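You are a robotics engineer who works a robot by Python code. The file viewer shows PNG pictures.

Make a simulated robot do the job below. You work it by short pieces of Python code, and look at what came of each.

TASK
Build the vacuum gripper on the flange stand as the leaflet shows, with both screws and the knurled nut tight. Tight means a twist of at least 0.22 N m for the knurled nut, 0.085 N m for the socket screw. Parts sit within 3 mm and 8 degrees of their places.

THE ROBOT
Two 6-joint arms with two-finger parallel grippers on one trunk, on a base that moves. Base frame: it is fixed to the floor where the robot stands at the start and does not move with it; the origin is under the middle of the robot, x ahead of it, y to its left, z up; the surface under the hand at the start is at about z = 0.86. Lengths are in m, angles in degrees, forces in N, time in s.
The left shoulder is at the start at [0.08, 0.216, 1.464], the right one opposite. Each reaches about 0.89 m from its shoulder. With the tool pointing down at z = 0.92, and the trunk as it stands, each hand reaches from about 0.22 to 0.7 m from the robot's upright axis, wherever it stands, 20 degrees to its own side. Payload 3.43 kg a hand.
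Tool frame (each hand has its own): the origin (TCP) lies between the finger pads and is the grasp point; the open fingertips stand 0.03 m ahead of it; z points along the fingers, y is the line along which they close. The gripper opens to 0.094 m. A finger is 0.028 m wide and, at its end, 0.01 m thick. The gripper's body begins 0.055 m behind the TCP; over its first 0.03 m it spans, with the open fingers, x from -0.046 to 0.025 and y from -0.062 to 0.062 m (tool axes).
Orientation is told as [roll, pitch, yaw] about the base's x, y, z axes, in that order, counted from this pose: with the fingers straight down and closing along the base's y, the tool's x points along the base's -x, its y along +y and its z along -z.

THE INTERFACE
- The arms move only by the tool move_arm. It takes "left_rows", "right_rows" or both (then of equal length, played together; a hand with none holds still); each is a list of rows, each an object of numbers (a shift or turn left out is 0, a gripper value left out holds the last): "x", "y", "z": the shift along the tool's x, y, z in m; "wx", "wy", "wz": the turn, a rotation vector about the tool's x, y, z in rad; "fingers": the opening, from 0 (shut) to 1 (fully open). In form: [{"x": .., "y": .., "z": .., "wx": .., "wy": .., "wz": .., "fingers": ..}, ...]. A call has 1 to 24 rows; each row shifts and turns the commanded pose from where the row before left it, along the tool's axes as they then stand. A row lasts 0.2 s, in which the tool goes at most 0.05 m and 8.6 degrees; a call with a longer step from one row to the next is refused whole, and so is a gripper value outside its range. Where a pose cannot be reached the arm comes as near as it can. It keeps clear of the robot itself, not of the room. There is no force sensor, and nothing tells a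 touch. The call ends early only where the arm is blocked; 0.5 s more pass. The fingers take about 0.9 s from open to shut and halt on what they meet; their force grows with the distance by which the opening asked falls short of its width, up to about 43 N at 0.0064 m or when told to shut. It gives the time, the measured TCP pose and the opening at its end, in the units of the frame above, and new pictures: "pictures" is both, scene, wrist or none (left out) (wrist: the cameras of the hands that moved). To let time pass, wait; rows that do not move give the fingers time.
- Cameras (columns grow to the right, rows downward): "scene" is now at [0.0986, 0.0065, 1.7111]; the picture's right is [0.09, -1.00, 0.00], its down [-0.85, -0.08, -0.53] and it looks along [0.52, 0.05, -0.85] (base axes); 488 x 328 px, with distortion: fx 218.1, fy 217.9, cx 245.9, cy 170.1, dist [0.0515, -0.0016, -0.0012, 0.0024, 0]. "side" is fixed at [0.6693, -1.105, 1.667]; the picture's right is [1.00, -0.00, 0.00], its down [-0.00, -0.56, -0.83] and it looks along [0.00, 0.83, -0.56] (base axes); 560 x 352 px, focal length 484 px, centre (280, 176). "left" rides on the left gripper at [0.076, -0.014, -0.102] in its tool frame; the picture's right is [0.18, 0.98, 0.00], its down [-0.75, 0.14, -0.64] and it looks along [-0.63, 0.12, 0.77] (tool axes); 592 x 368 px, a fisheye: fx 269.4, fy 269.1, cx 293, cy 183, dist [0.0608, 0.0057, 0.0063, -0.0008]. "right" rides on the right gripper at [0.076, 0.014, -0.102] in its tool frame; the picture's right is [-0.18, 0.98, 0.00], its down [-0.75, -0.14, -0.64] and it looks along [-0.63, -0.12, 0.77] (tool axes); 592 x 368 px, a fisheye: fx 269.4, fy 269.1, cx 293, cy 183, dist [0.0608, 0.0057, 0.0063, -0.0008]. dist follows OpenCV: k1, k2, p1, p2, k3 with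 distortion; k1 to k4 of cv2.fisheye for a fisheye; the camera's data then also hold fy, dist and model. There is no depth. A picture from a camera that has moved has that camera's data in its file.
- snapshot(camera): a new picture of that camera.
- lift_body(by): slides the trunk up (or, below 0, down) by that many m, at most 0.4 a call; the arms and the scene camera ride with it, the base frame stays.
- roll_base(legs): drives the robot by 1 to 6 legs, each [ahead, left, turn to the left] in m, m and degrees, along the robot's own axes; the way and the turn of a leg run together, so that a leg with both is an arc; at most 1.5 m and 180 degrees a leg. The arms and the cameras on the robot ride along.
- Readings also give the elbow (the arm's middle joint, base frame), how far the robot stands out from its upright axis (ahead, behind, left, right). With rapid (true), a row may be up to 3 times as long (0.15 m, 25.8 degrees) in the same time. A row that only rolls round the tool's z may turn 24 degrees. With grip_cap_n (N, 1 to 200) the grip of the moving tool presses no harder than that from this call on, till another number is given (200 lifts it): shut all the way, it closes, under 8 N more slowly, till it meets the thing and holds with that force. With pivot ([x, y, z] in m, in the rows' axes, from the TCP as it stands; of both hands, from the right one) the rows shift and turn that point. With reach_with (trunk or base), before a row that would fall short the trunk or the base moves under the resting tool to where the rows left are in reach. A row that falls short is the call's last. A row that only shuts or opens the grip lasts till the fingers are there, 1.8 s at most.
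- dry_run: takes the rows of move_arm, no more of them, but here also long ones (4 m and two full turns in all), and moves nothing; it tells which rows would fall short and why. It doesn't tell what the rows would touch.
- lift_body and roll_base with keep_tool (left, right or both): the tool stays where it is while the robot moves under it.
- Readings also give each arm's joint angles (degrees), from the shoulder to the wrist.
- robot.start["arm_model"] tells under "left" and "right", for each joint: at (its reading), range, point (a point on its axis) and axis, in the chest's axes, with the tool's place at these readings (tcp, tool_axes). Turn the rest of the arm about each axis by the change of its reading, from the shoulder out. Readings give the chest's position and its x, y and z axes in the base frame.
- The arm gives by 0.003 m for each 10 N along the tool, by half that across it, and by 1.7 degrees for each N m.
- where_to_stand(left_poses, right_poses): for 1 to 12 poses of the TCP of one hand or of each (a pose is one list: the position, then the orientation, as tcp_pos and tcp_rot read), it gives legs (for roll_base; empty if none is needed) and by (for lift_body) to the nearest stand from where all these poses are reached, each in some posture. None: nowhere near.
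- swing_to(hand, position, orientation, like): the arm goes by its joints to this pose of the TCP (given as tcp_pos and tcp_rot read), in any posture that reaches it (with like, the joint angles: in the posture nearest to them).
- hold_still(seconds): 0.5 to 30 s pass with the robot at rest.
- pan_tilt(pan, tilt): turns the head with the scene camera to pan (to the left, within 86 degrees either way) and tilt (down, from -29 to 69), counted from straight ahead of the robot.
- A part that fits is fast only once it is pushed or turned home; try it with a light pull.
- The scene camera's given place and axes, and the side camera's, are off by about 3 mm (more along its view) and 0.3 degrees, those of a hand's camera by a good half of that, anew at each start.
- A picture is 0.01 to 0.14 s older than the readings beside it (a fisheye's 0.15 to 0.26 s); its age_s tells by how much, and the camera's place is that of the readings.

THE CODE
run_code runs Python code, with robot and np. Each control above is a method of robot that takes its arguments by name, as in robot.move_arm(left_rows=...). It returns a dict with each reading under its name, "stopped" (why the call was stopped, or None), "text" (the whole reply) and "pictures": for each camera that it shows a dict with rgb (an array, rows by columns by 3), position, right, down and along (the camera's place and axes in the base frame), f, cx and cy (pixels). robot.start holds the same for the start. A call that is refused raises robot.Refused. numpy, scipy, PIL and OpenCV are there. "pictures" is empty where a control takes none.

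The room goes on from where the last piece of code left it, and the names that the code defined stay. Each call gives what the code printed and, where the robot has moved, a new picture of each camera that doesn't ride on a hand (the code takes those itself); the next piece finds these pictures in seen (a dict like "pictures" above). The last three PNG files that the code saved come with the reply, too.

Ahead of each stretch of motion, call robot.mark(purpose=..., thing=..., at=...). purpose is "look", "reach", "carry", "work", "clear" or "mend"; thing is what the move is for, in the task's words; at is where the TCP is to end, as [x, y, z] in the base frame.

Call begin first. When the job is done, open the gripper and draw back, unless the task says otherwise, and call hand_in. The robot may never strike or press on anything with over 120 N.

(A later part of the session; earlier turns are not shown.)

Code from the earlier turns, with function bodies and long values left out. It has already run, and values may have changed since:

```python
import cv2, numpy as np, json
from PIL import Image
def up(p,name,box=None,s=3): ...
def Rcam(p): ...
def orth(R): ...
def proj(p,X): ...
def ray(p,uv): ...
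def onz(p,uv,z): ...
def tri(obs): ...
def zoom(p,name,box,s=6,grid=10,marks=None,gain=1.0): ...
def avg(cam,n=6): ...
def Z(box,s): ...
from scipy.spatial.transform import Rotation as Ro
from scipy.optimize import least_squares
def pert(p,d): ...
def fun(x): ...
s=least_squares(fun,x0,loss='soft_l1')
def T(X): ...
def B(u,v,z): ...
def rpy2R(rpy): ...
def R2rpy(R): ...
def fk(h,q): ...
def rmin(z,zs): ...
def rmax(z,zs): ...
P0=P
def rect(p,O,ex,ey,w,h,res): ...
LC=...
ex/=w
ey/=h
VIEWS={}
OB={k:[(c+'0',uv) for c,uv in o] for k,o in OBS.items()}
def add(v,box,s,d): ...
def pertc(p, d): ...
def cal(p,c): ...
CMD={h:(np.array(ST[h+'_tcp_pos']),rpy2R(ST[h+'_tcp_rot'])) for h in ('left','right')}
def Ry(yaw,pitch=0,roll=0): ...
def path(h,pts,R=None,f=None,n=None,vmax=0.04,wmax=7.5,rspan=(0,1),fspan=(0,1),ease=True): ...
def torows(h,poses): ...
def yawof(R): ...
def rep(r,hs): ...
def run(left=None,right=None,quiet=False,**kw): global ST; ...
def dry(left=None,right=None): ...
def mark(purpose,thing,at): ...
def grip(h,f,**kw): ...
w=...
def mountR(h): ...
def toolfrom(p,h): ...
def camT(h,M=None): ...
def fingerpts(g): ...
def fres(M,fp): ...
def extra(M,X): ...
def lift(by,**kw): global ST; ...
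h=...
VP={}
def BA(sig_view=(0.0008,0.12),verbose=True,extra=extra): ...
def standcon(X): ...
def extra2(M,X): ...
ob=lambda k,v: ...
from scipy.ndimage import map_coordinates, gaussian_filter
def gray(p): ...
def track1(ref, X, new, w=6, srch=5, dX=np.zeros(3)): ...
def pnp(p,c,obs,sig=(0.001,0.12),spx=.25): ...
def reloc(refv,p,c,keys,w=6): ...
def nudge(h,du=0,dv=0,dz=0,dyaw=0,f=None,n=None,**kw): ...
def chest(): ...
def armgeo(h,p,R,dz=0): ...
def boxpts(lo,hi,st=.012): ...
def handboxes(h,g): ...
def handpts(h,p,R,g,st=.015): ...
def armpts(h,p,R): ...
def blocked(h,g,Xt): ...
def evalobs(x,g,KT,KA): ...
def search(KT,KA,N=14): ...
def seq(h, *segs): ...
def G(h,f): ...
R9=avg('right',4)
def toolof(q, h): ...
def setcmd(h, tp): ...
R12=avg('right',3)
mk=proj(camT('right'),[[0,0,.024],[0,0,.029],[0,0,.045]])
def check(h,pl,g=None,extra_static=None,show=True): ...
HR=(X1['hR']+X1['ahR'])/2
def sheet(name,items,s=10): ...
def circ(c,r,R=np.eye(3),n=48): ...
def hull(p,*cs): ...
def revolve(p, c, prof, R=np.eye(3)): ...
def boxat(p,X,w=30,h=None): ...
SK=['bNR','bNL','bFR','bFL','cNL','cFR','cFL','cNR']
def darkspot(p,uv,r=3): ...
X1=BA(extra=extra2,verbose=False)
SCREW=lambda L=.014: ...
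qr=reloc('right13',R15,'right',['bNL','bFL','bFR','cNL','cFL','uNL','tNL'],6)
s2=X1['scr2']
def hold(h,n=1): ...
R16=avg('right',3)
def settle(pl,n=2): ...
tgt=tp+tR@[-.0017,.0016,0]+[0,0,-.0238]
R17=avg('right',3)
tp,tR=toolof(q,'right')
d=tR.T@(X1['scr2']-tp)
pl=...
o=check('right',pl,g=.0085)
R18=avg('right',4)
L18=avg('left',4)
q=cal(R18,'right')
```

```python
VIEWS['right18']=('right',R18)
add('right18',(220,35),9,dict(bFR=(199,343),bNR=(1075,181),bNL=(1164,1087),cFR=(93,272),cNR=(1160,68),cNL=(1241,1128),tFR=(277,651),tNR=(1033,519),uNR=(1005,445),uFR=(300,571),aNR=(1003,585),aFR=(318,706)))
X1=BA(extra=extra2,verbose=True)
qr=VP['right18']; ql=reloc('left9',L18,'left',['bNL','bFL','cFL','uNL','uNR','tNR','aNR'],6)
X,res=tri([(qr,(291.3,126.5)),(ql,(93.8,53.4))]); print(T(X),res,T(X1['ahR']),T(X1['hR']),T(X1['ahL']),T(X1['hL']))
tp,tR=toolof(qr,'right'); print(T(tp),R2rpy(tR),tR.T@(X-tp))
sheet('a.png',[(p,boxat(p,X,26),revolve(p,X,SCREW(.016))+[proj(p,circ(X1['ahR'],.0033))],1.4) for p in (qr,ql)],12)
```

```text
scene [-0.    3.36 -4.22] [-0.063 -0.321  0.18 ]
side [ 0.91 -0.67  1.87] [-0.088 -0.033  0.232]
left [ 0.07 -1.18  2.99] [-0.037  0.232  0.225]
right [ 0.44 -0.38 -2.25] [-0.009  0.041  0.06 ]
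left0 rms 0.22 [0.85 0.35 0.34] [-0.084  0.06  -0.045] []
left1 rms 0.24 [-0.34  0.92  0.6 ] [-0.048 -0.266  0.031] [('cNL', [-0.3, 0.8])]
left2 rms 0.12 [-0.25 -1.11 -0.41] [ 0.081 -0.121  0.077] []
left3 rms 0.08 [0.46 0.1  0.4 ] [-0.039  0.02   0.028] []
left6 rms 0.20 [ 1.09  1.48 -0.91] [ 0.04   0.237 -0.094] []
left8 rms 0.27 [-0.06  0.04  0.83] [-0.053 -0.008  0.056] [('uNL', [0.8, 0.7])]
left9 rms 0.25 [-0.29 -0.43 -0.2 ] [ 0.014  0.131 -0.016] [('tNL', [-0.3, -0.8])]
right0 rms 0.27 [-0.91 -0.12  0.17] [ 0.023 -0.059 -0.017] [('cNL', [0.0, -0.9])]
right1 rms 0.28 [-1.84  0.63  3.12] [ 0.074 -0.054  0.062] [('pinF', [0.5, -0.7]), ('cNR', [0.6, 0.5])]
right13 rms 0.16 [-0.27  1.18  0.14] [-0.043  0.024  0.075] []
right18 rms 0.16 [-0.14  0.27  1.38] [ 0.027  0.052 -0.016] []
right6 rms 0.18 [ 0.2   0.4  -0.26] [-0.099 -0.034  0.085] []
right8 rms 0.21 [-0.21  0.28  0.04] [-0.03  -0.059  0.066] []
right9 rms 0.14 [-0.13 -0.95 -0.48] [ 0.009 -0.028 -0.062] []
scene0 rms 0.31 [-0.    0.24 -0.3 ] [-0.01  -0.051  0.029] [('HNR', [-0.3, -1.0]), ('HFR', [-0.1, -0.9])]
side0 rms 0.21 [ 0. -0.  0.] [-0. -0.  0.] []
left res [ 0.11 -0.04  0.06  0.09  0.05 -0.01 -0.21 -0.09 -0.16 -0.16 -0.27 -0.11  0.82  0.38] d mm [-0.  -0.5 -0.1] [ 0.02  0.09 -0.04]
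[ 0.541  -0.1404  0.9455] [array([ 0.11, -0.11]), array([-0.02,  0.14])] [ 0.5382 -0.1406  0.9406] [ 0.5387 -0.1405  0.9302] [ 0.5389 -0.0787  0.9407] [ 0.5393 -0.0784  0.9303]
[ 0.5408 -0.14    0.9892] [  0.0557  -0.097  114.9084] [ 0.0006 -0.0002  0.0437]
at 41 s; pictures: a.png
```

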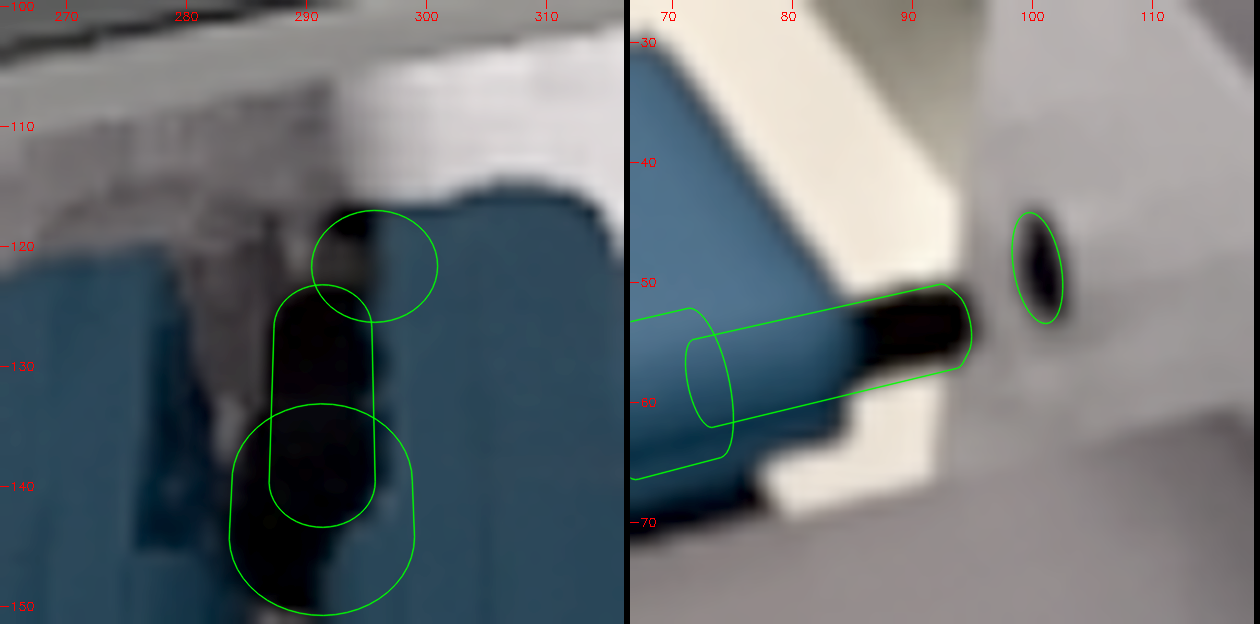

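```python
setcmd('right',tp); tipT=tR.T@(X-tp)
HR=(X1['hR']+X1['ahR'])/2; HL=(X1['hL']+X1['ahL'])/2
RK18=['bFR','bNR','bNL','cFR','cNR','uNR','uFR','tFR']
run(right=settle(nudge('right',-.0024,-.0001,-.002,n=2),1))
R19=avg('right',3); q=reloc('right18',R19,'right',RK18,6); tp,tR=toolof(q,'right'); tip=tp+tR@tipT; e=T(HR-tip); print('tip',T(tip),'to go',e)
if np.abs(e[:2]).max()<.0007:
    setcmd('right',tp)
    run(right=settle(path('right',[tp+B(e[0],e[1],-.002),tp+B(e[0],e[1],.9290-tip[2])],n=4),1))
    R20=avg('right',3); q=reloc('right18',R20,'right',RK18,6); tp,tR=toolof(q,'right'); print('tip',T(tp+tR@tipT))
    sheet('a.png',[(R19,np.array([266,110,318,162]),[],1.6),(R20,np.array([266,110,318,162]),[],1.6)],12)
```

```text
right T [ 0.5375 -0.1404  0.9872] rot [0.0, -0.2, 114.8] gap 0.0085 err mm [-0.8 -0.3 -0. ] deg [ 0.2  0.1 -0.2] q [-45.8, 30.8, 0.0, 62.5, 0.1, -93.2, -42.9]
t 41.7 stopped None trunk [-0.835, 0.005]
right res [ 0.02 -0.08 -0.    0.18 -0.09  0.01 -0.09 -0.15 -0.04 -0.04  0.08 -0.09  0.16 -0.09 -0.04  0.28] d mm [1.  0.6 0. ] [ 0.01 -0.02  0.04]
tip [ 0.5388 -0.1408  0.9442] to go [-0.0004  0.0002 -0.0088]
right T [ 0.5377 -0.141   0.9709] rot [0.1, -0.1, 114.8] gap 0.0085 err mm [-0.6 -0.9 -1.8] deg [ 0.   0.1 -0.2] q [-45.8, 31.0, 0.0, 59.5, 0.1, -90.4, -42.9]
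t 42.7 stopped None trunk [-0.835, 0.005]
right res [-0.02 -0.16 -0.09  0.18  0.06  0.01  0.05  0.02  0.08 -0.13  0.03 -0.11  0.25 -0.23 -0.29  0.56] d mm [ 1.1  0.9 -1.1] [0.02 0.09 0.02]
tip [ 0.5378 -0.1407  0.9308]
at 43 s; pictures: scene, side, a.png
```

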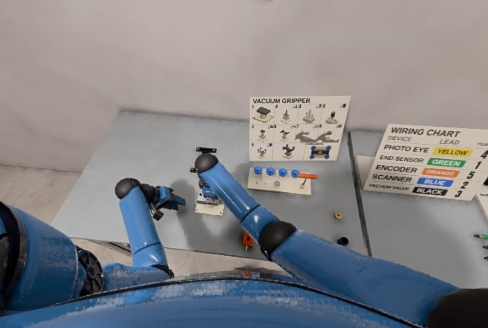

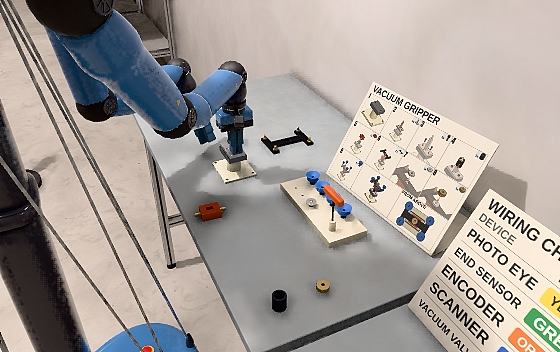

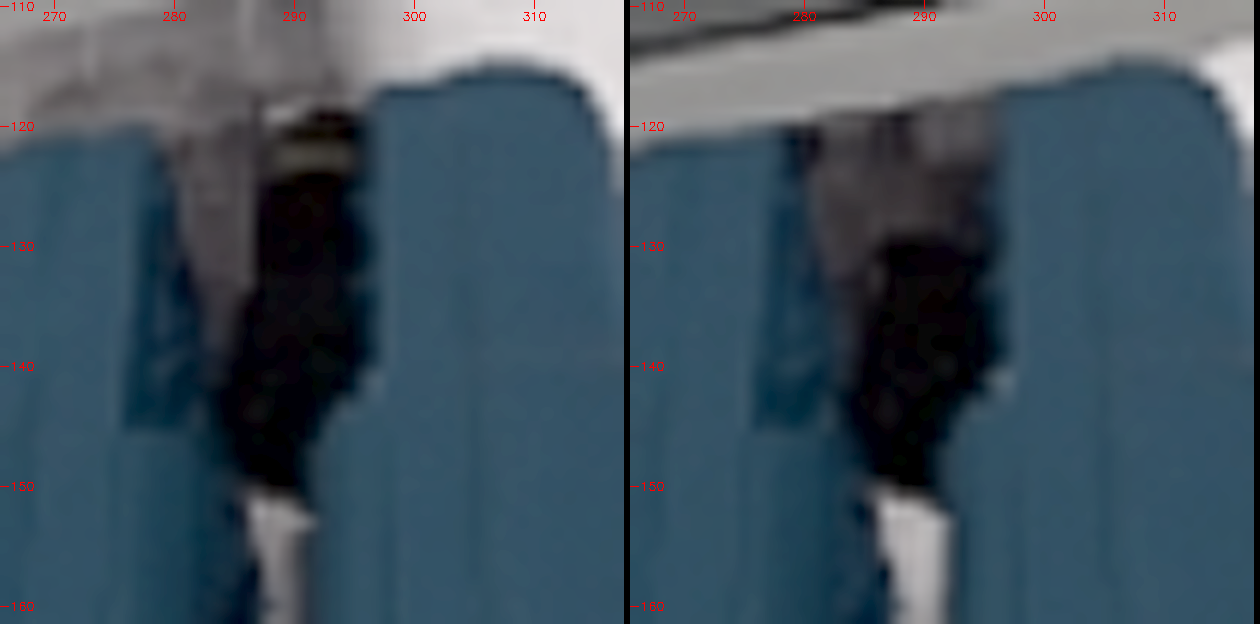

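```python
mark('clear','socket screw',CMD['right'][0]+[0,0,.025])
run(right=settle(seq('right',G('right',.22),lambda:path('right',[CMD['right'][0]+B(0,-.002,.022)],n=3)),1))
R21=avg('right',6); L21=avg('left',6)
qr=reloc('right18',R21,'right',RK18,6)
ql=reloc('left9',L21,'left',['bNL','bFL','cFL','uNL','uNR','tNR','aNR'],6)
X=np.r_[HR[:2],.9285]
sheet('b.png',[(p,boxat(p,X+[0,0,.016],20),revolve(p,X,SCREW(.016)),1.5) for p in (qr,ql)],16)
VP['right21']=qr; VP['left21']=ql
kc=B(.648,-.5005,.99)
mark('reach','T-handle hex key',kc+[0,0,.02])
pl=path('right',[B(.545,-.18,1.02),B(.60,-.36,1.052),B(.648,-.5005,1.055)],Ry(113),vmax=.045)
pl=[(p,R,.42 if i==2 else None) for i,(p,R,f) in enumerate(pl)]
check('right',pl,show=False)
run(right=settle(pl))
R22=avg('right',4); S22=avg('side',4)
up(R22,'right.png',None,2); zoom(S22,'c.png',(290,130,380,250),9,10)
```

```text
right T [ 0.5372 -0.1419  0.9941] rot [0.0, -0.2, 114.8] gap 0.0206 err mm [-1.   0.2 -0.6] deg [ 0.2  0.1 -0.2] q [-45.8, 30.4, 0.0, 64.5, 0.1, -94.8, -42.9]
t 44.5 stopped None trunk [-0.835, 0.005]
lost bNL 0.26
right res [-0.08 -0.03 -0.11  0.27  0.01 -0.01  0.11 -0.2   0.14 -0.13  0.08 -0.05 -0.16  0.19] d mm [-0.2  0.8 -1.4] [-0.   -0.01 -0.02]
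left res [-0.03 -0.09 -0.02  0.05  0.09  0.08 -0.01 -0.03 -0.18 -0.15 -0.25 -0.15  0.59  0.29] d mm [ 0.1 -0.7 -0.4] [ 0.03  0.04 -0.04]
rows 12 min other hand 0.100 static 0.023; j6 max 112 D max 0.601
right T [ 0.647  -0.5011  1.0528] rot [0.1, -0.1, 112.9] gap 0.0399 err mm [-1.  -0.6 -2.2] deg [ 0.1  0.1 -0.1] q [-2.7, 21.7, 0.0, 89.1, 0.2, -110.8, -84.1]
t 47.5 stopped None trunk [-0.835, 0.005]
at 47 s; pictures: scene, side, b.png, right.png, c.png
```

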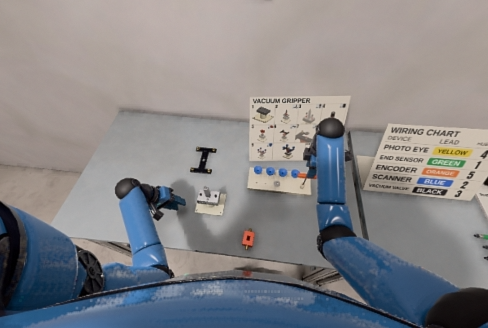

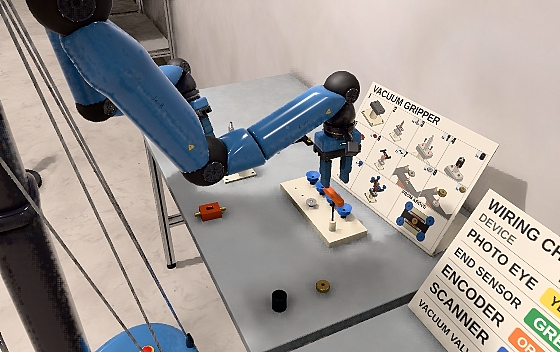

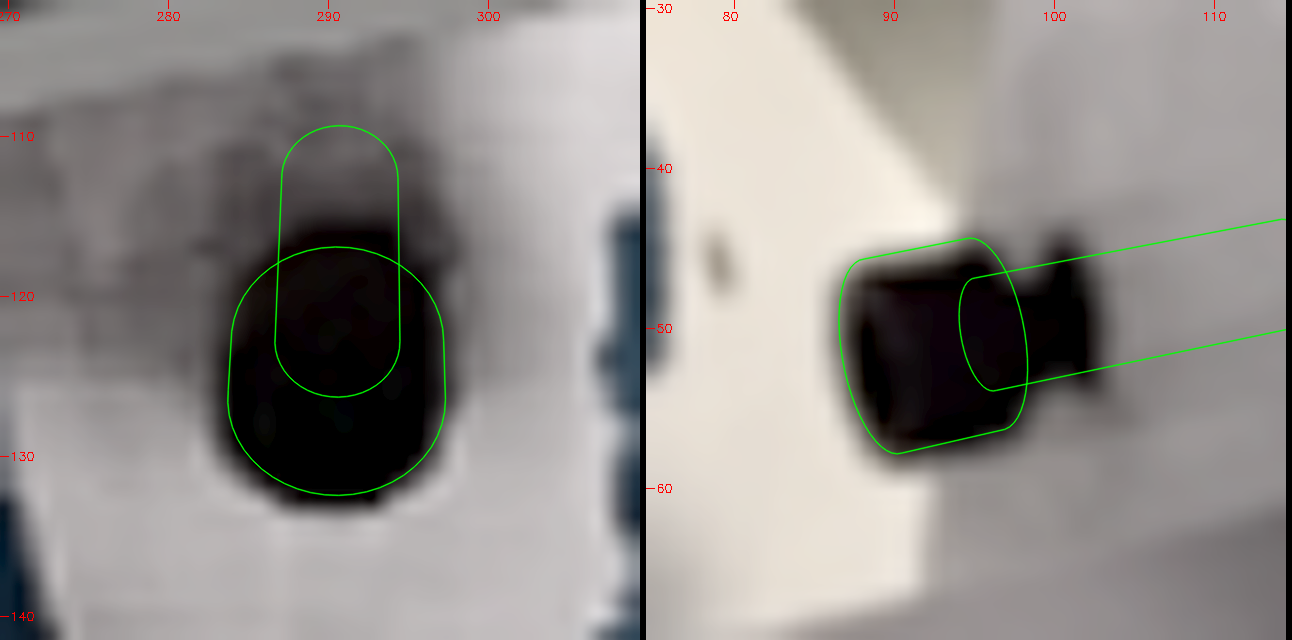

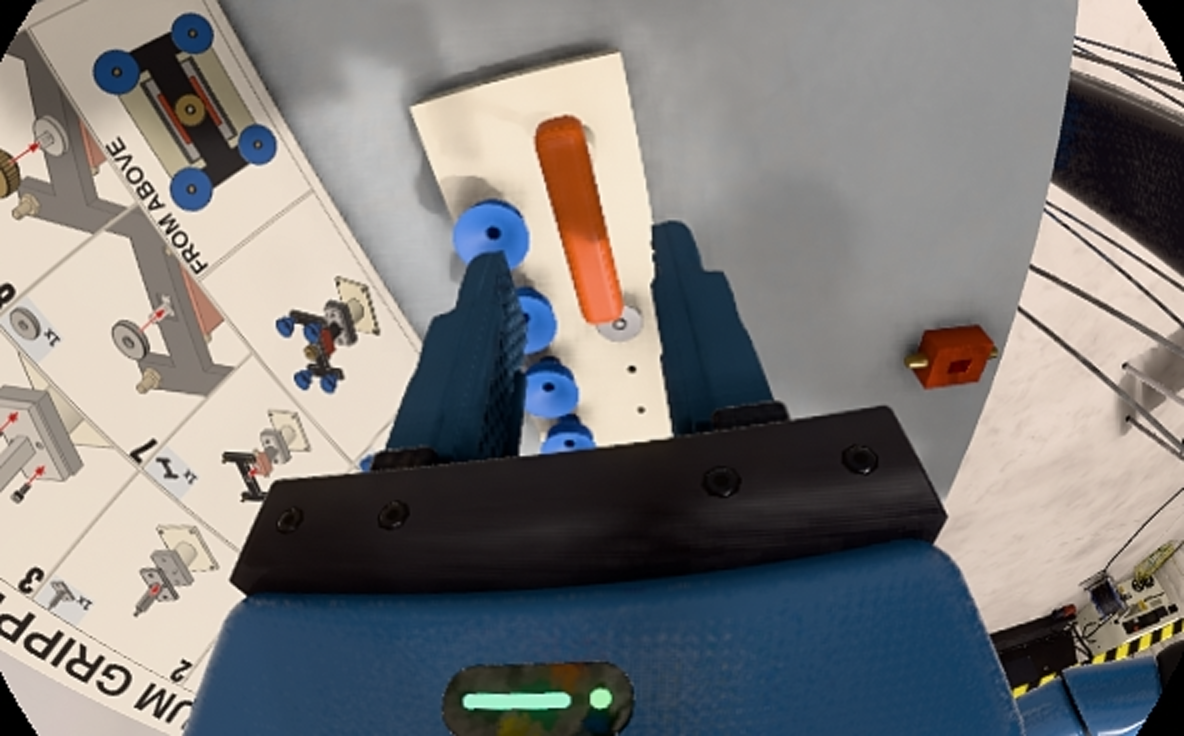

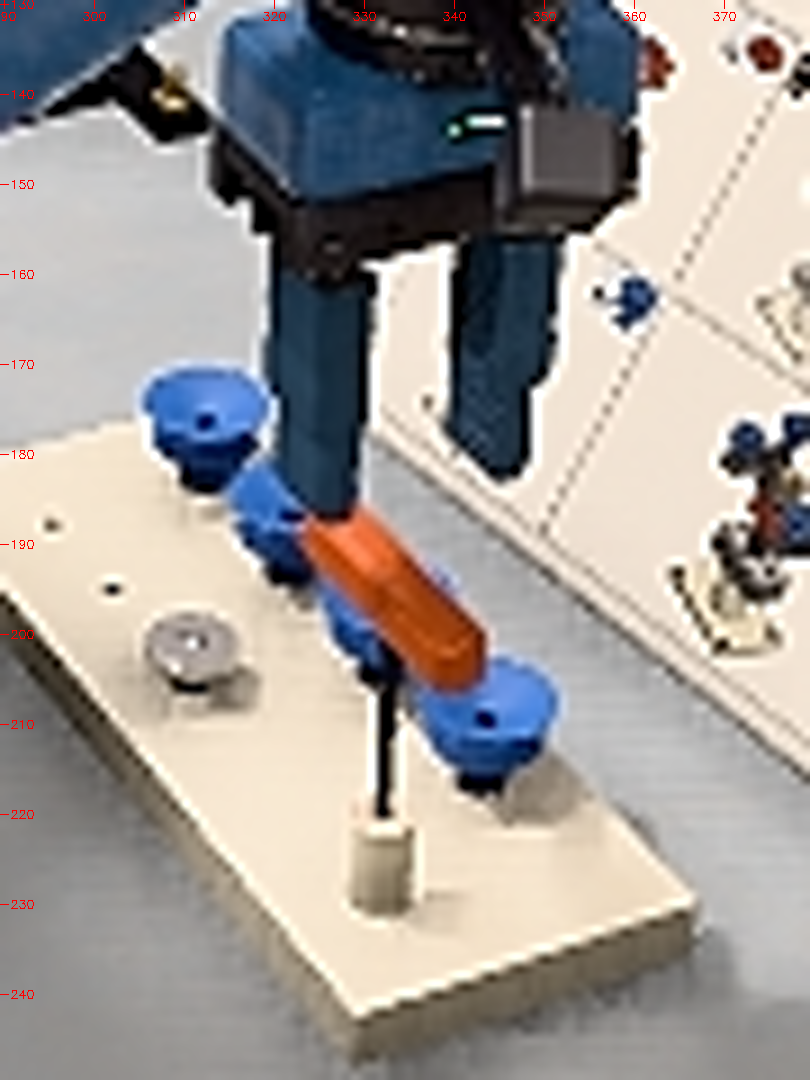

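```python
zoom(R22,'a.png',(195,15,345,230),6,10,gain=1.2)
im=rect(cal(R22,'right'),LC[0],ex,ey,w,h,0.0003); Image.fromarray(im).save('b.png')
zoom(R9,'c.png',(0,145,110,285),9,10,gain=1.3)
```

```text
Traceback (most recent call last):
  File "code47", line 3, in <module>
    im=rect(cal(R22,'right'),LC[0],ex,ey,w,h,0.0003); Image.fromarray(im).save('b.png')
  File "code10", line 5, in rect
    xs=np.arange(0,w,res); ys=np.arange(0,h,res); gx,gy=np.meshgrid(xs,ys)
ValueError: The truth value of an array with more than one element is ambiguous. Use a.any() or a.all()
at 47 s; pictures: a.png
```

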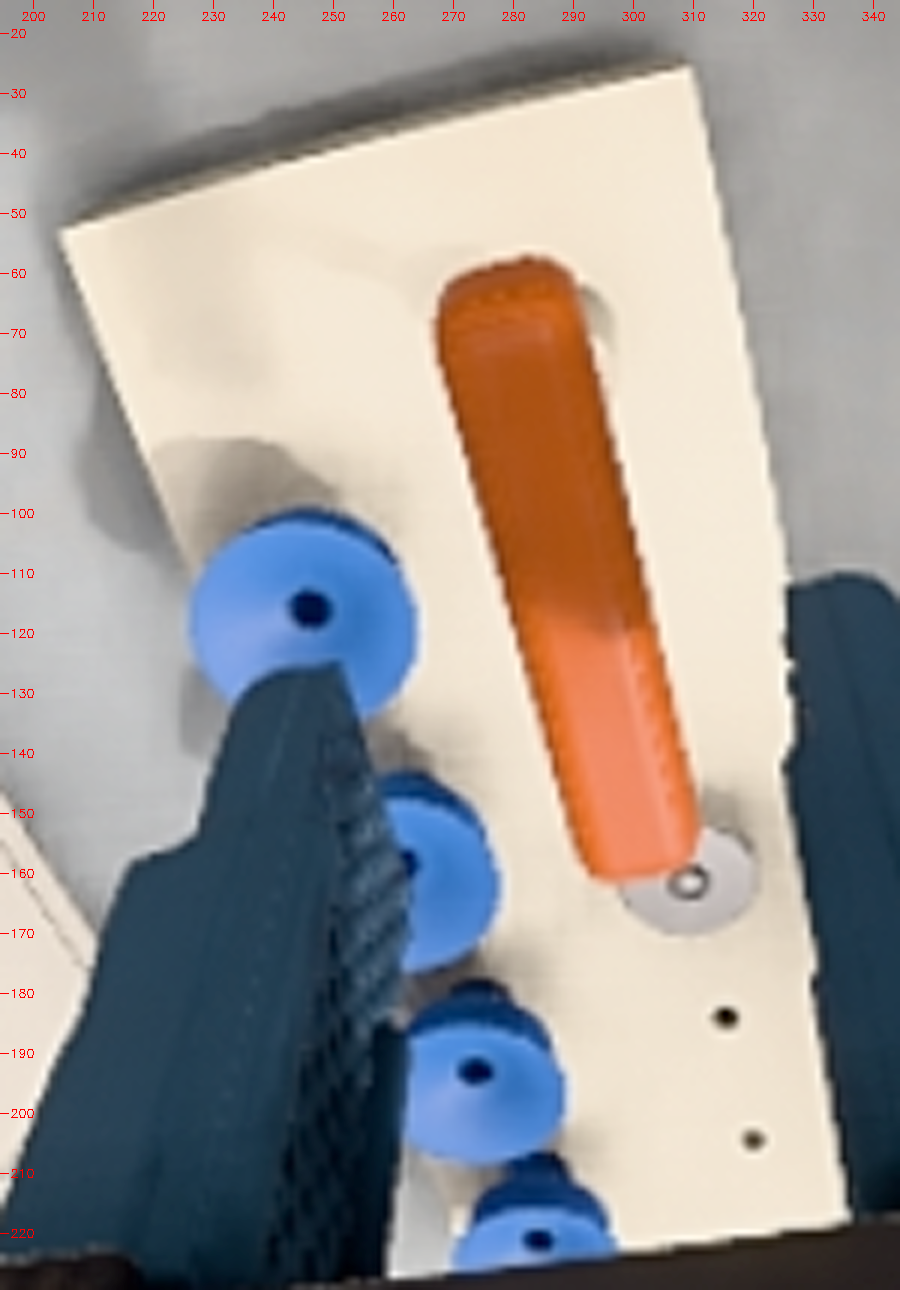

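```python
exl=LC[1]-LC[0]; wl=np.linalg.norm(exl); exl/=wl; eyl=LC[2]-LC[0]; hl=np.linalg.norm(eyl); eyl/=hl
im=rect(cal(R22,'right'),LC[0],exl,eyl,wl,hl,0.0003); Image.fromarray(im).save('b.png')
zoom(R9,'c.png',(0,145,110,285),9,10,gain=1.3)
zoom(R16,'a.png',(0,145,150,300),8,10,gain=1.3)
```

```text
at 47 s; pictures: b.png, c.png, a.png
```

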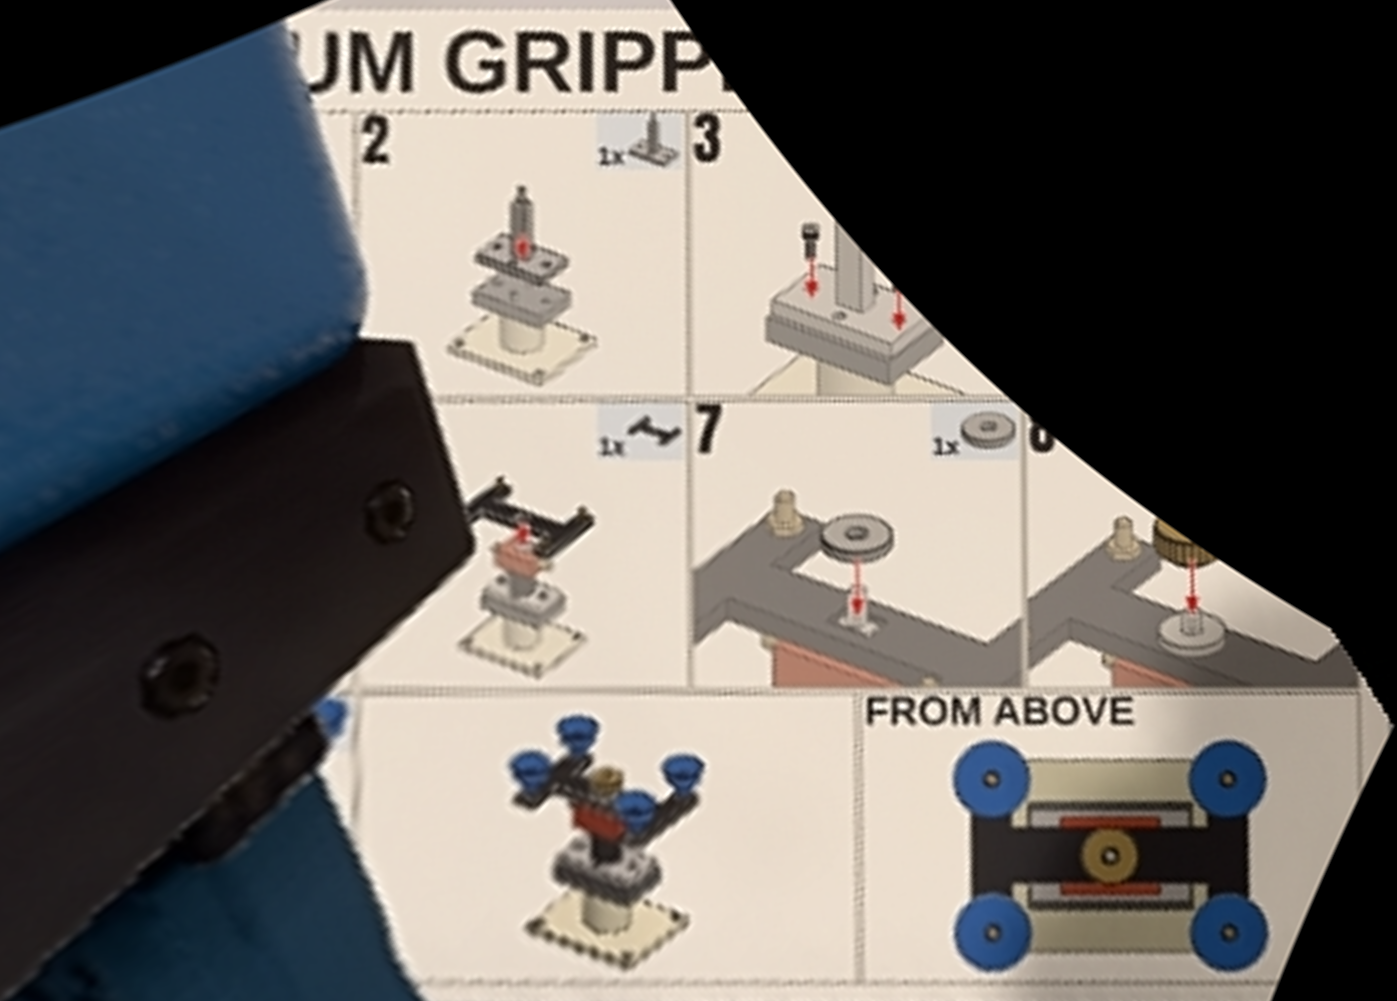

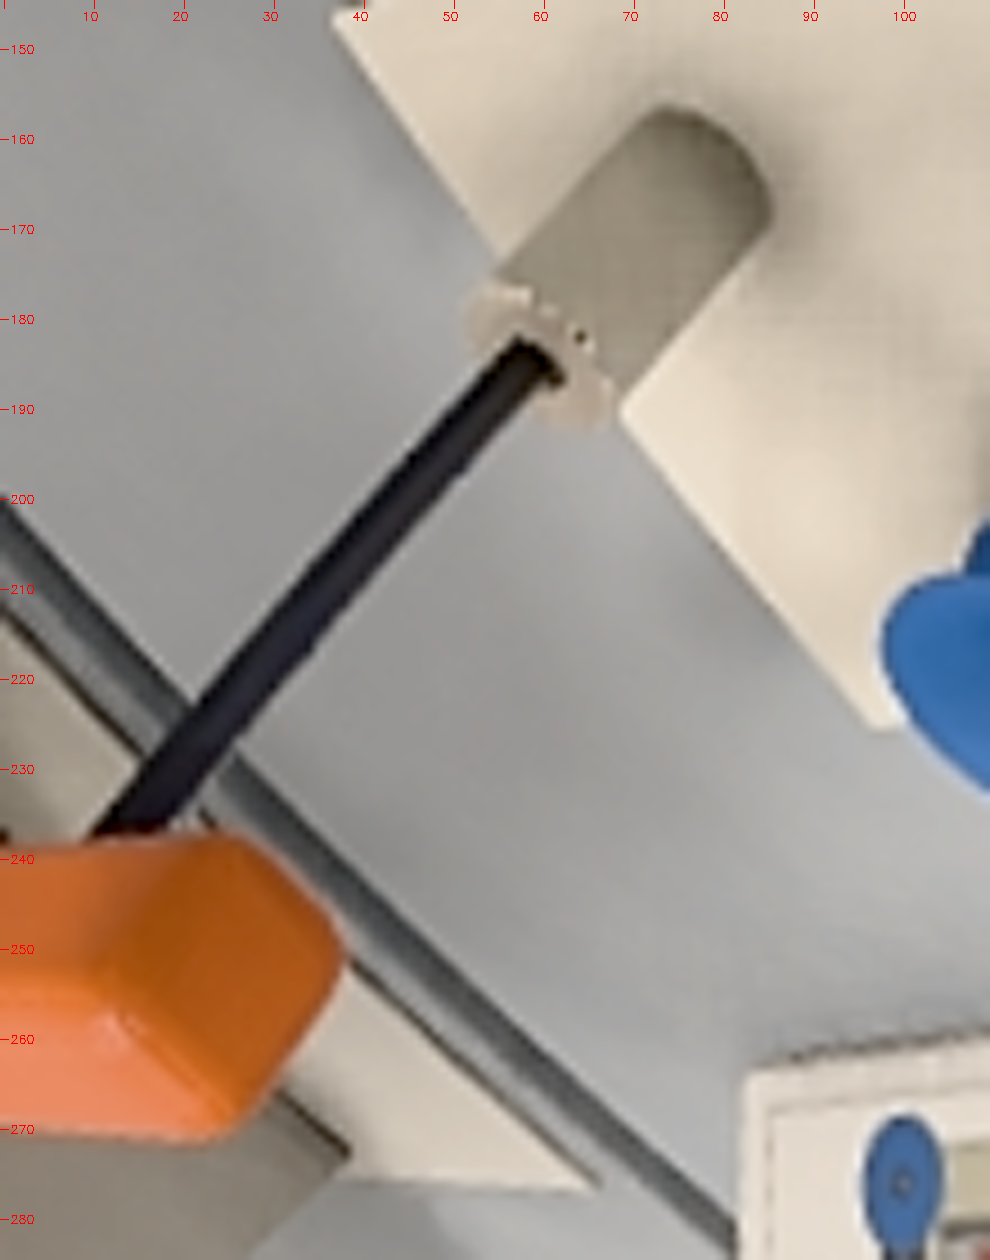

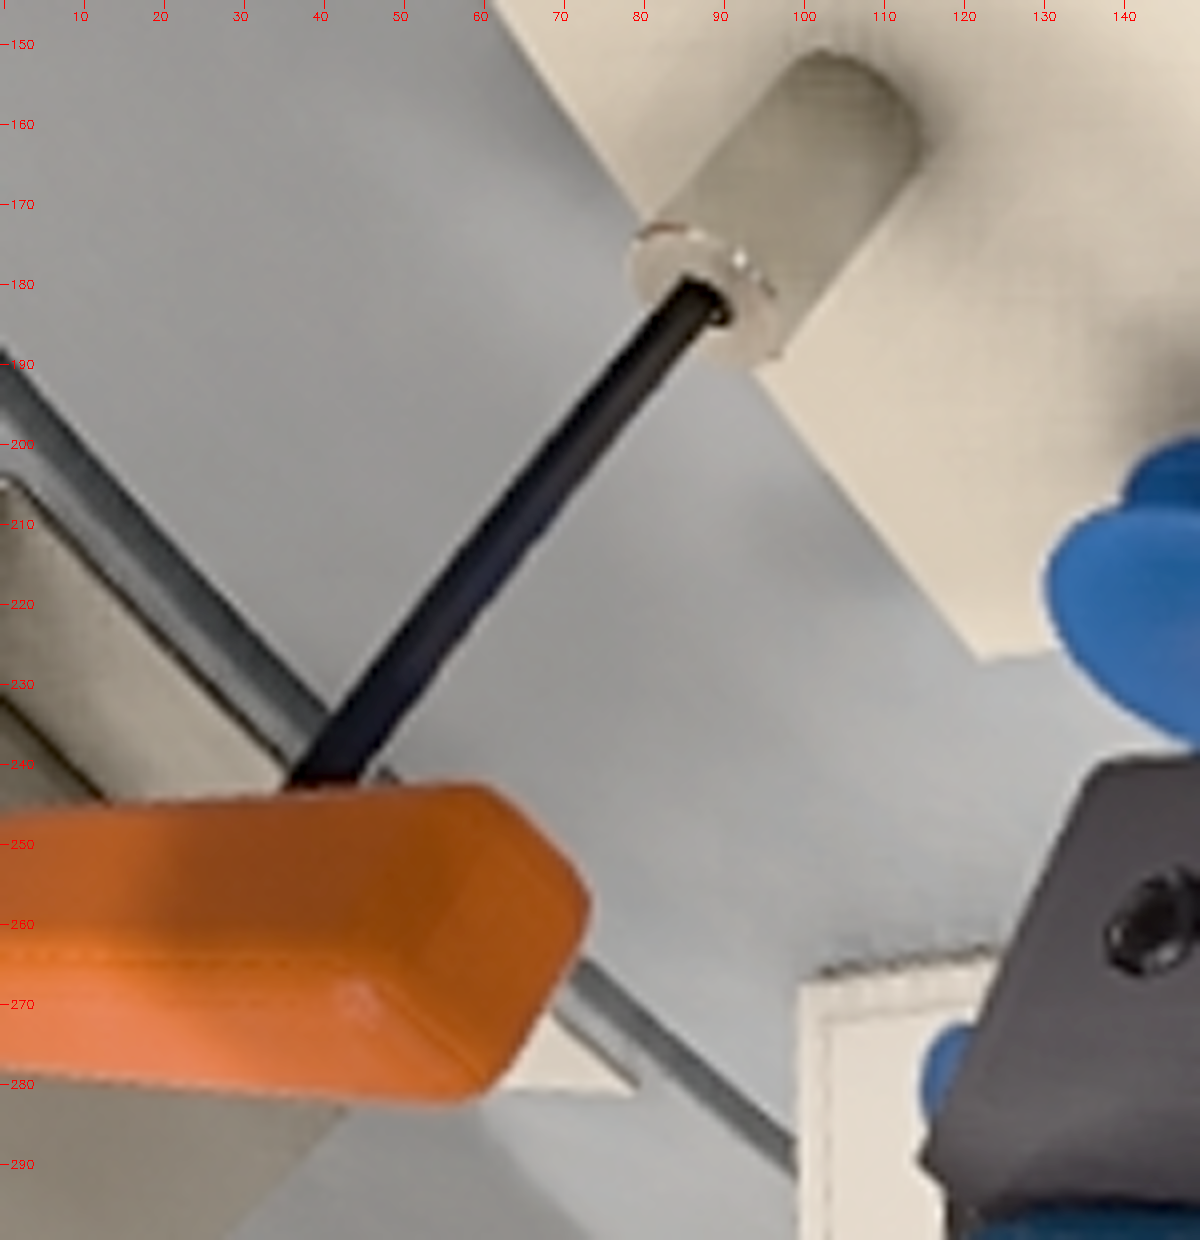

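```python
VIEWS['right16']=('right',R16); VIEWS['right22']=('right',R22)
add('right22',(195,15),6,dict(trayNR=(692,67),trayFR=(58,233),wash=(688,882),sh2=(725,1017),sh1=(752,1140),ch4=(310,608),ch2=(476,1071),ch1=(538,1240)))
add('right16',(0,145),8,dict(keyhold=(706,301),trayFR=(981,661)))
add('right9',(0,145),9,dict(keyhold=(540,361),trayFR=(872,732)))
add('right9',(0,50),4,dict(ch4=(483,673),ch3=(681,649),ch1=(1213,579)))
add('side0',(270,160),12,dict(trayFR=(1170,840),ch4=(888,599),ch1=(513,202)))
for k in ['wash','trayNL','trayNR','ch4','ch3']:
    Xk=X1[k] if k in X1 else onz(VP['right9'],ob(k,'right9'),.905)[0]
    uv,sc=track1(VP['right9'],onz(VP['right9'],ob(k,'right9'),Xk[2])[0],cal(R16,'right'),6); print(k,sc)
    if sc>.9: OB[k]=[o for o in OB[k] if o[0]!='right16']+[('right16',tuple(uv))]
add('right12',(260,100),12,dict(sh1=(397,165))); VIEWS['right12']=('right',R12); del OB['sh1']; del VIEWS['right12']
X1=BA(extra=extra2,verbose=False)
for k in ['keyhold','wash','trayNL','trayNR','trayFR','ch1','ch3','ch4']: print(k,T(X1[k]))
def contour(F,box,level,s=6):
    a=cv2.resize(F[box[1]:box[3],box[0]:box[2]].astype(np.float32),None,fx=s,fy=s,interpolation=cv2.INTER_CUBIC)
    cs,_=cv2.findContours((a>level).astype(np.uint8),cv2.RETR_EXTERNAL,cv2.CHAIN_APPROX_NONE); c=max(cs,key=len).reshape(-1,2)
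    ok=(c[:,0]>s)&(c[:,1]>s)&(c[:,0]<a.shape[1]-s-1)&(c[:,1]<a.shape[0]-s-1)
    return ((c[ok]+.5)/s-.5+box[:2])[::4]
def orange(p): a=p['rgb'].astype(float); return a[...,0]-a[...,2]
def raydist_seg(o,d,a,b):
    M=lambda x:x-(d*x).sum(1)[:,None]*d
    A=M(np.broadcast_to(a-o,d.shape)); E=M(np.broadcast_to(b-a,d.shape)); t=np.clip(-(A*E).sum(1)/(E*E).sum(1),0,1)
    return np.linalg.norm(A+t[:,None]*E,axis=1)
import itertools
def boxedges(c,R,hs):
    cs=[np.array(s) for s in itertools.product((-1,1),repeat=3)]
    return [(c+R@(a*hs),c+R@(b*hs)) for i,a in enumerate(cs) for b in cs[i+1:] if np.abs(a-b).sum()==2]
def linepts(p,A,Bq,n=14,w=6):
    # centre line of a dark rod between two pixels
    A=np.array(A,float);Bq=np.array(Bq,float); d=(Bq-A)/np.linalg.norm(Bq-A); nn=np.array([-d[1],d[0]]); out=[]; G_=gray(p)
    for t in np.linspace(0,1,n):
        c=A+t*(Bq-A); s=np.arange(-w,w+.01,.1); v=map_coordinates(G_,(c+s[:,None]*nn).T[::-1],order=3,mode='nearest')
        m=v.argmin(); lo=np.percentile(v,15); hl_=(v[:10].mean()+lo)/2; hr_=(v[-10:].mean()+lo)/2
        i=m
        while i>0 and v[i]<hl_: i-=1
        j=m
        while j<len(v)-1 and v[j]<hr_: j+=1
        out.append((*(c+(s[i]+s[j])/2*nn),s[j]-s[i]))
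    return np.array(out)
C22=contour(orange(R22),(255,45,325,175),75); C16=contour(orange(R16),(0,232,85,292),62); C9=contour(orange(R9),(0,228,50,280),62)
Ln16=linepts(R16,(81,188),(50,227),w=7); Ln9=linepts(R9,(54,190),(27,219),w=7)
sd=cal(P0['side'],'side'); Lns=linepts(P0['side'],(332.4,208),(332,218),n=6,w=3)
def keyres(x):
    c=x[:3]; R=Ro.from_euler('xyz',x[3:6],degrees=True).as_matrix(); r=x[9]; E=boxedges(c,R,x[6:9]-r); out=[]
    for v,C in (('right22',C22),('right16',C16),('right9',C9)):
        p=VP[v]; d=ray(p,C); out.append((np.min([raydist_seg(p['position'],d,a,b) for a,b in E],0)-r)/.0004)
    for p,Ln,sg in ((VP['right16'],Ln16,.0001),(VP['right9'],Ln9,.0001),(sd,Lns,.001)):
        d=ray(p,Ln[:,:2]); n=np.cross(d,R[:,2]); n/=np.linalg.norm(n,axis=1)[:,None]; out.append(n@(c-p['position'])/sg)
    t=(X1['keyhold'][2]-c[2])/R[2,2]; out.append((c+t*R[:,2]-X1['keyhold'])[:2]/.0004)
    return np.concatenate(out)
s=least_squares(keyres,np.r_[B(.648,-.5,.988),0,0,116,.04,.008,.008,.003],x_scale=[1e-3]*3+[1]*3+[1e-3]*4,loss='soft_l1')
KX=s.x; print(T(KX[:3]),KX[3:],np.sqrt(np.mean(s.fun**2)))
KR=Ro.from_euler('xyz',KX[3:6],degrees=True).as_matrix(); print('axis',T(KR[:,2]),'at holder',T(KX[:3]+KR[:,2]*(X1['keyhold'][2]-KX[2])))
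def keycurves(p,c,R):
    return [proj(p,np.linspace(a,b,6)) for a,b in boxedges(c,R,KX[6:9])]+[proj(p,np.linspace(c,c-.11*R[:,2],12))]
sheet('a.png',[(VP['right22'],np.array([250,45,325,175]),keycurves(VP['right22'],KX[:3],KR),1.2),(VP['right16'],np.array([0,160,110,290]),keycurves(VP['right16'],KX[:3],KR),1.2)],7)
tp,tR=toolof(VP['right22'],'right'); print(T(tp),R2rpy(tR),T(CMD['right'][0]),R2rpy(CMD['right'][1]))
```

```text
wash 0.9488027
trayNL 0.98343074
trayNR 0.9707438
ch4 0.9540797
ch3 0.83211994
keyhold [ 0.6504 -0.5007  0.9092]
wash [ 0.6514 -0.3905  0.8944]
trayNL [ 0.6224 -0.2598  0.8804]
trayNR [ 0.6197 -0.5398  0.8794]
trayFR [ 0.7298 -0.5408  0.8802]
ch1 [ 0.7054 -0.3008  0.9016]
Traceback (most recent call last):
  File "code49", line 14, in <module>
    for k in ['keyhold','wash','trayNL','trayNR','trayFR','ch1','ch3','ch4']: print(k,T(X1[k]))
                                                                                        ~~^^^
KeyError: 'ch3'
at 47 s; pictures: none, as the robot has not moved
```

```python
def contour(F,box,level,s=6):
    a=cv2.resize(F[box[1]:box[3],box[0]:box[2]].astype(np.float32),None,fx=s,fy=s,interpolation=cv2.INTER_CUBIC)
    cs,_=cv2.findContours((a>level).astype(np.uint8),cv2.RETR_EXTERNAL,cv2.CHAIN_APPROX_NONE); c=max(cs,key=len).reshape(-1,2)
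    ok=(c[:,0]>s)&(c[:,1]>s)&(c[:,0]<a.shape[1]-s-1)&(c[:,1]<a.shape[0]-s-1)
    return ((c[ok]+.5)/s-.5+box[:2])[::4]
def orange(p): a=p['rgb'].astype(float); return a[...,0]-a[...,2]
def raydist_seg(o,d,a,b):
    M=lambda x:x-(d*x).sum(1)[:,None]*d
    A=M(np.broadcast_to(a-o,d.shape)); E=M(np.broadcast_to(b-a,d.shape)); t=np.clip(-(A*E).sum(1)/(E*E).sum(1),0,1)
    return np.linalg.norm(A+t[:,None]*E,axis=1)
import itertools
def boxedges(c,R,hs):
    cs=[np.array(s) for s in itertools.product((-1,1),repeat=3)]
    return [(c+R@(a*hs),c+R@(b*hs)) for i,a in enumerate(cs) for b in cs[i+1:] if np.abs(a-b).sum()==2]
def linepts(p,A,Bq,n=14,w=6):
    A=np.array(A,float);Bq=np.array(Bq,float); d=(Bq-A)/np.linalg.norm(Bq-A); nn=np.array([-d[1],d[0]]); out=[]; G_=gray(p)
    for t in np.linspace(0,1,n):
        c=A+t*(Bq-A); s=np.arange(-w,w+.01,.1); v=map_coordinates(G_,(c+s[:,None]*nn).T[::-1],order=3,mode='nearest')
        m=v.argmin(); lo=np.percentile(v,15); hl_=(v[:10].mean()+lo)/2; hr_=(v[-10:].mean()+lo)/2
        i=m
        while i>0 and v[i]<hl_: i-=1
        j=m
        while j<len(v)-1 and v[j]<hr_: j+=1
        out.append((*(c+(s[i]+s[j])/2*nn),s[j]-s[i]))
    return np.array(out)
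C22=contour(orange(R22),(255,45,325,175),85); C16=contour(orange(R16),(0,232,85,292),72); C9=contour(orange(R9),(0,228,50,280),72)
Ln16=linepts(R16,(81,188),(50,227),w=7); Ln9=linepts(R9,(54,190),(27,219),w=7)
sd=cal(P0['side'],'side'); Lns=linepts(P0['side'],(332.4,208),(332,218),n=6,w=3)
def keyres(x):
    c=x[:3]; R=Ro.from_euler('xyz',x[3:6],degrees=True).as_matrix(); r=x[9]; E=boxedges(c,R,x[6:9]-r); out=[]
    for v,C in (('right22',C22),('right16',C16),('right9',C9)):
        p=VP[v]; d=ray(p,C); out.append((np.min([raydist_seg(p['position'],d,a,b) for a,b in E],0)-r)/.0004)
    for p,Ln,sg in ((VP['right16'],Ln16,.0001),(VP['right9'],Ln9,.0001),(sd,Lns,.001)):
        d=ray(p,Ln[:,:2]); n=np.cross(d,R[:,2]); n/=np.linalg.norm(n,axis=1)[:,None]; out.append(n@(c-p['position'])/sg)
    t=(X1['keyhold'][2]-c[2])/R[2,2]; out.append((c+t*R[:,2]-X1['keyhold'])[:2]/.0004)
    return np.concatenate(out)
s=least_squares(keyres,np.r_[B(.648,-.5,.988),0,0,116,.038,.006,.006,.003],x_scale=[1e-3]*3+[1]*3+[1e-3]*4,loss='soft_l1')
KX=s.x; print(T(KX[:3]),KX[3:],np.sqrt(np.mean(s.fun**2)))
KR=Ro.from_euler('xyz',KX[3:6],degrees=True).as_matrix(); print('axis',T(KR[:,2]),'at holder',T(KX[:3]+KR[:,2]*(X1['keyhold'][2]-KX[2])))
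def keycurves(p,c,R):
    return [proj(p,np.linspace(a,b,6)) for a,b in boxedges(c,R,KX[6:9])]+[proj(p,np.linspace(c,c-.11*R[:,2],12))]
sheet('a.png',[(VP['right22'],np.array([250,45,325,175]),keycurves(VP['right22'],KX[:3],KR),1.2),(VP['right16'],np.array([0,160,110,290]),keycurves(VP['right16'],KX[:3],KR),1.2)],7)
tp,tR=toolof(VP['right22'],'right'); print(T(tp),R2rpy(tR),T(CMD['right'][0]),R2rpy(CMD['right'][1]))
```

```text
[ 0.6473 -0.4999  0.9867] [ -1.5201   0.2658 114.7788   0.0377   0.0077   0.0098   0.0048] 0.47984622914789
axis [-0.0265  0.005   0.9996] at holder [ 0.6493 -0.5003  0.9092]
[ 0.646  -0.5014  1.0543] [ -0.0901  -0.1664 112.9764] [ 0.648  -0.5005  1.055 ] [  0.   0. 113.]
at 47 s; pictures: a.png
```

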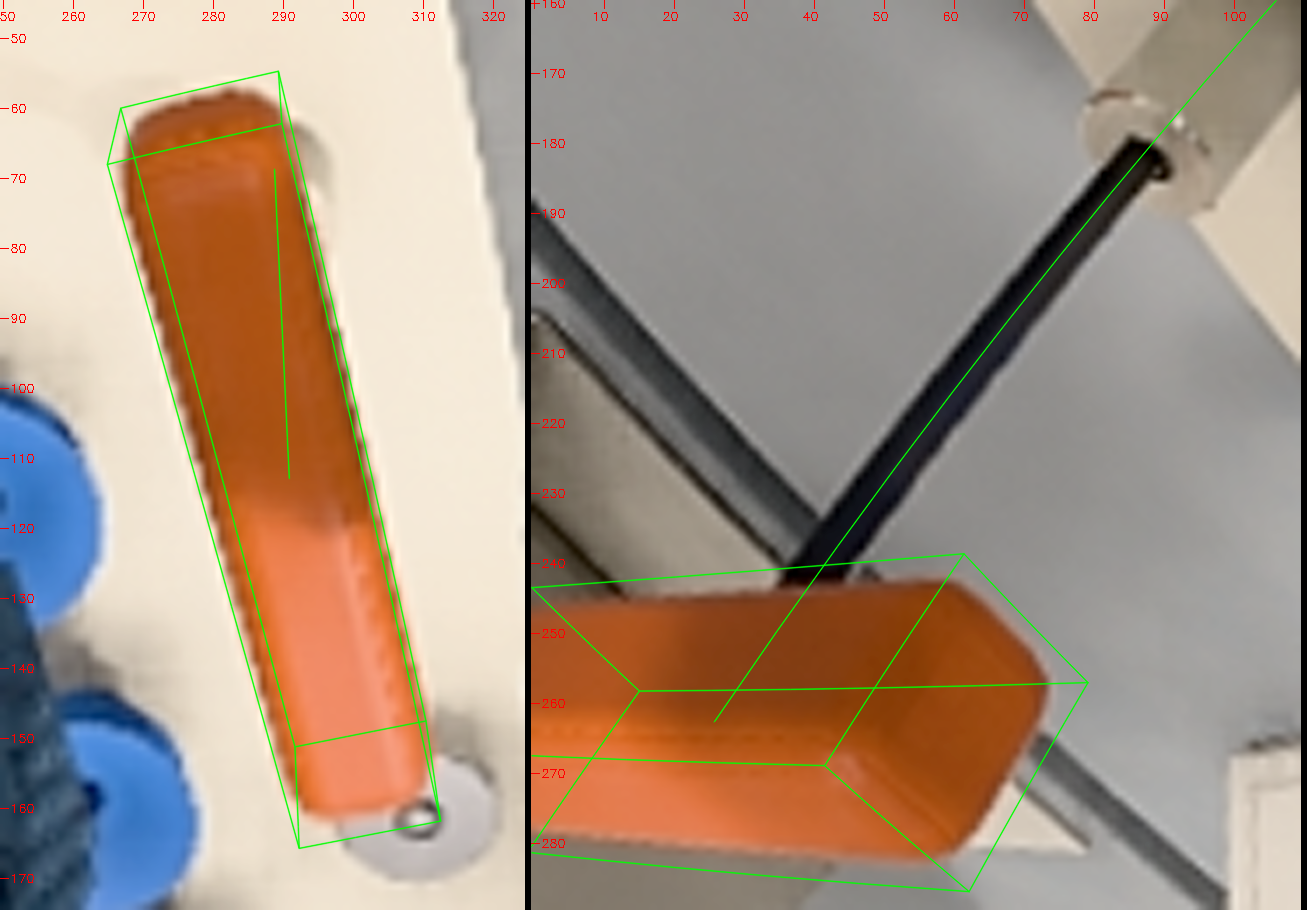

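```python
setcmd('right',tp)
tgt=B(.6502,-.5005,1.003)
run(right=settle(path('right',[tgt+[0,0,.02],tgt],Ry(115),n=5),2))
R23=avg('right',4)
q=reloc('right22',R23,'right',['trayNR','trayFR','sh2','ch4','ch2','wash'][:2]+['ch4'],6)
tp,tR=toolof(q,'right'); print(T(tp),R2rpy(tR),tR.T@(KX[:3]-tp),tR.T@(X1['keyhold']-tp))
sheet('a.png',[(q,np.array([200,20,350,230]),keycurves(q,KX[:3],KR),1.2)],6)
```

```text
right T [ 0.65   -0.5014  1.0014] rot [0.3, -0.2, 114.9] gap 0.0399 err mm [-0.2 -0.9 -1.6] deg [ 0.1  0.4 -0.1] q [-2.8, 21.1, 0.0, 80.7, 0.1, -102.1, -85.9]
t 49.1 stopped None trunk [-0.835, 0.005]
lost ch4 0.5
right res [ 0.02  0.01 -0.03  0.01] d mm [-0.1  0.3 -0.1] [-0.01 -0.01 -0.01]
[ 0.6497 -0.5007  1.0033] [  0.1701  -0.1393 114.8974] [-0.0007  0.0024  0.0166] [ 0.0002 -0.0009  0.0942]
at 49 s; pictures: scene, side, a.png
```

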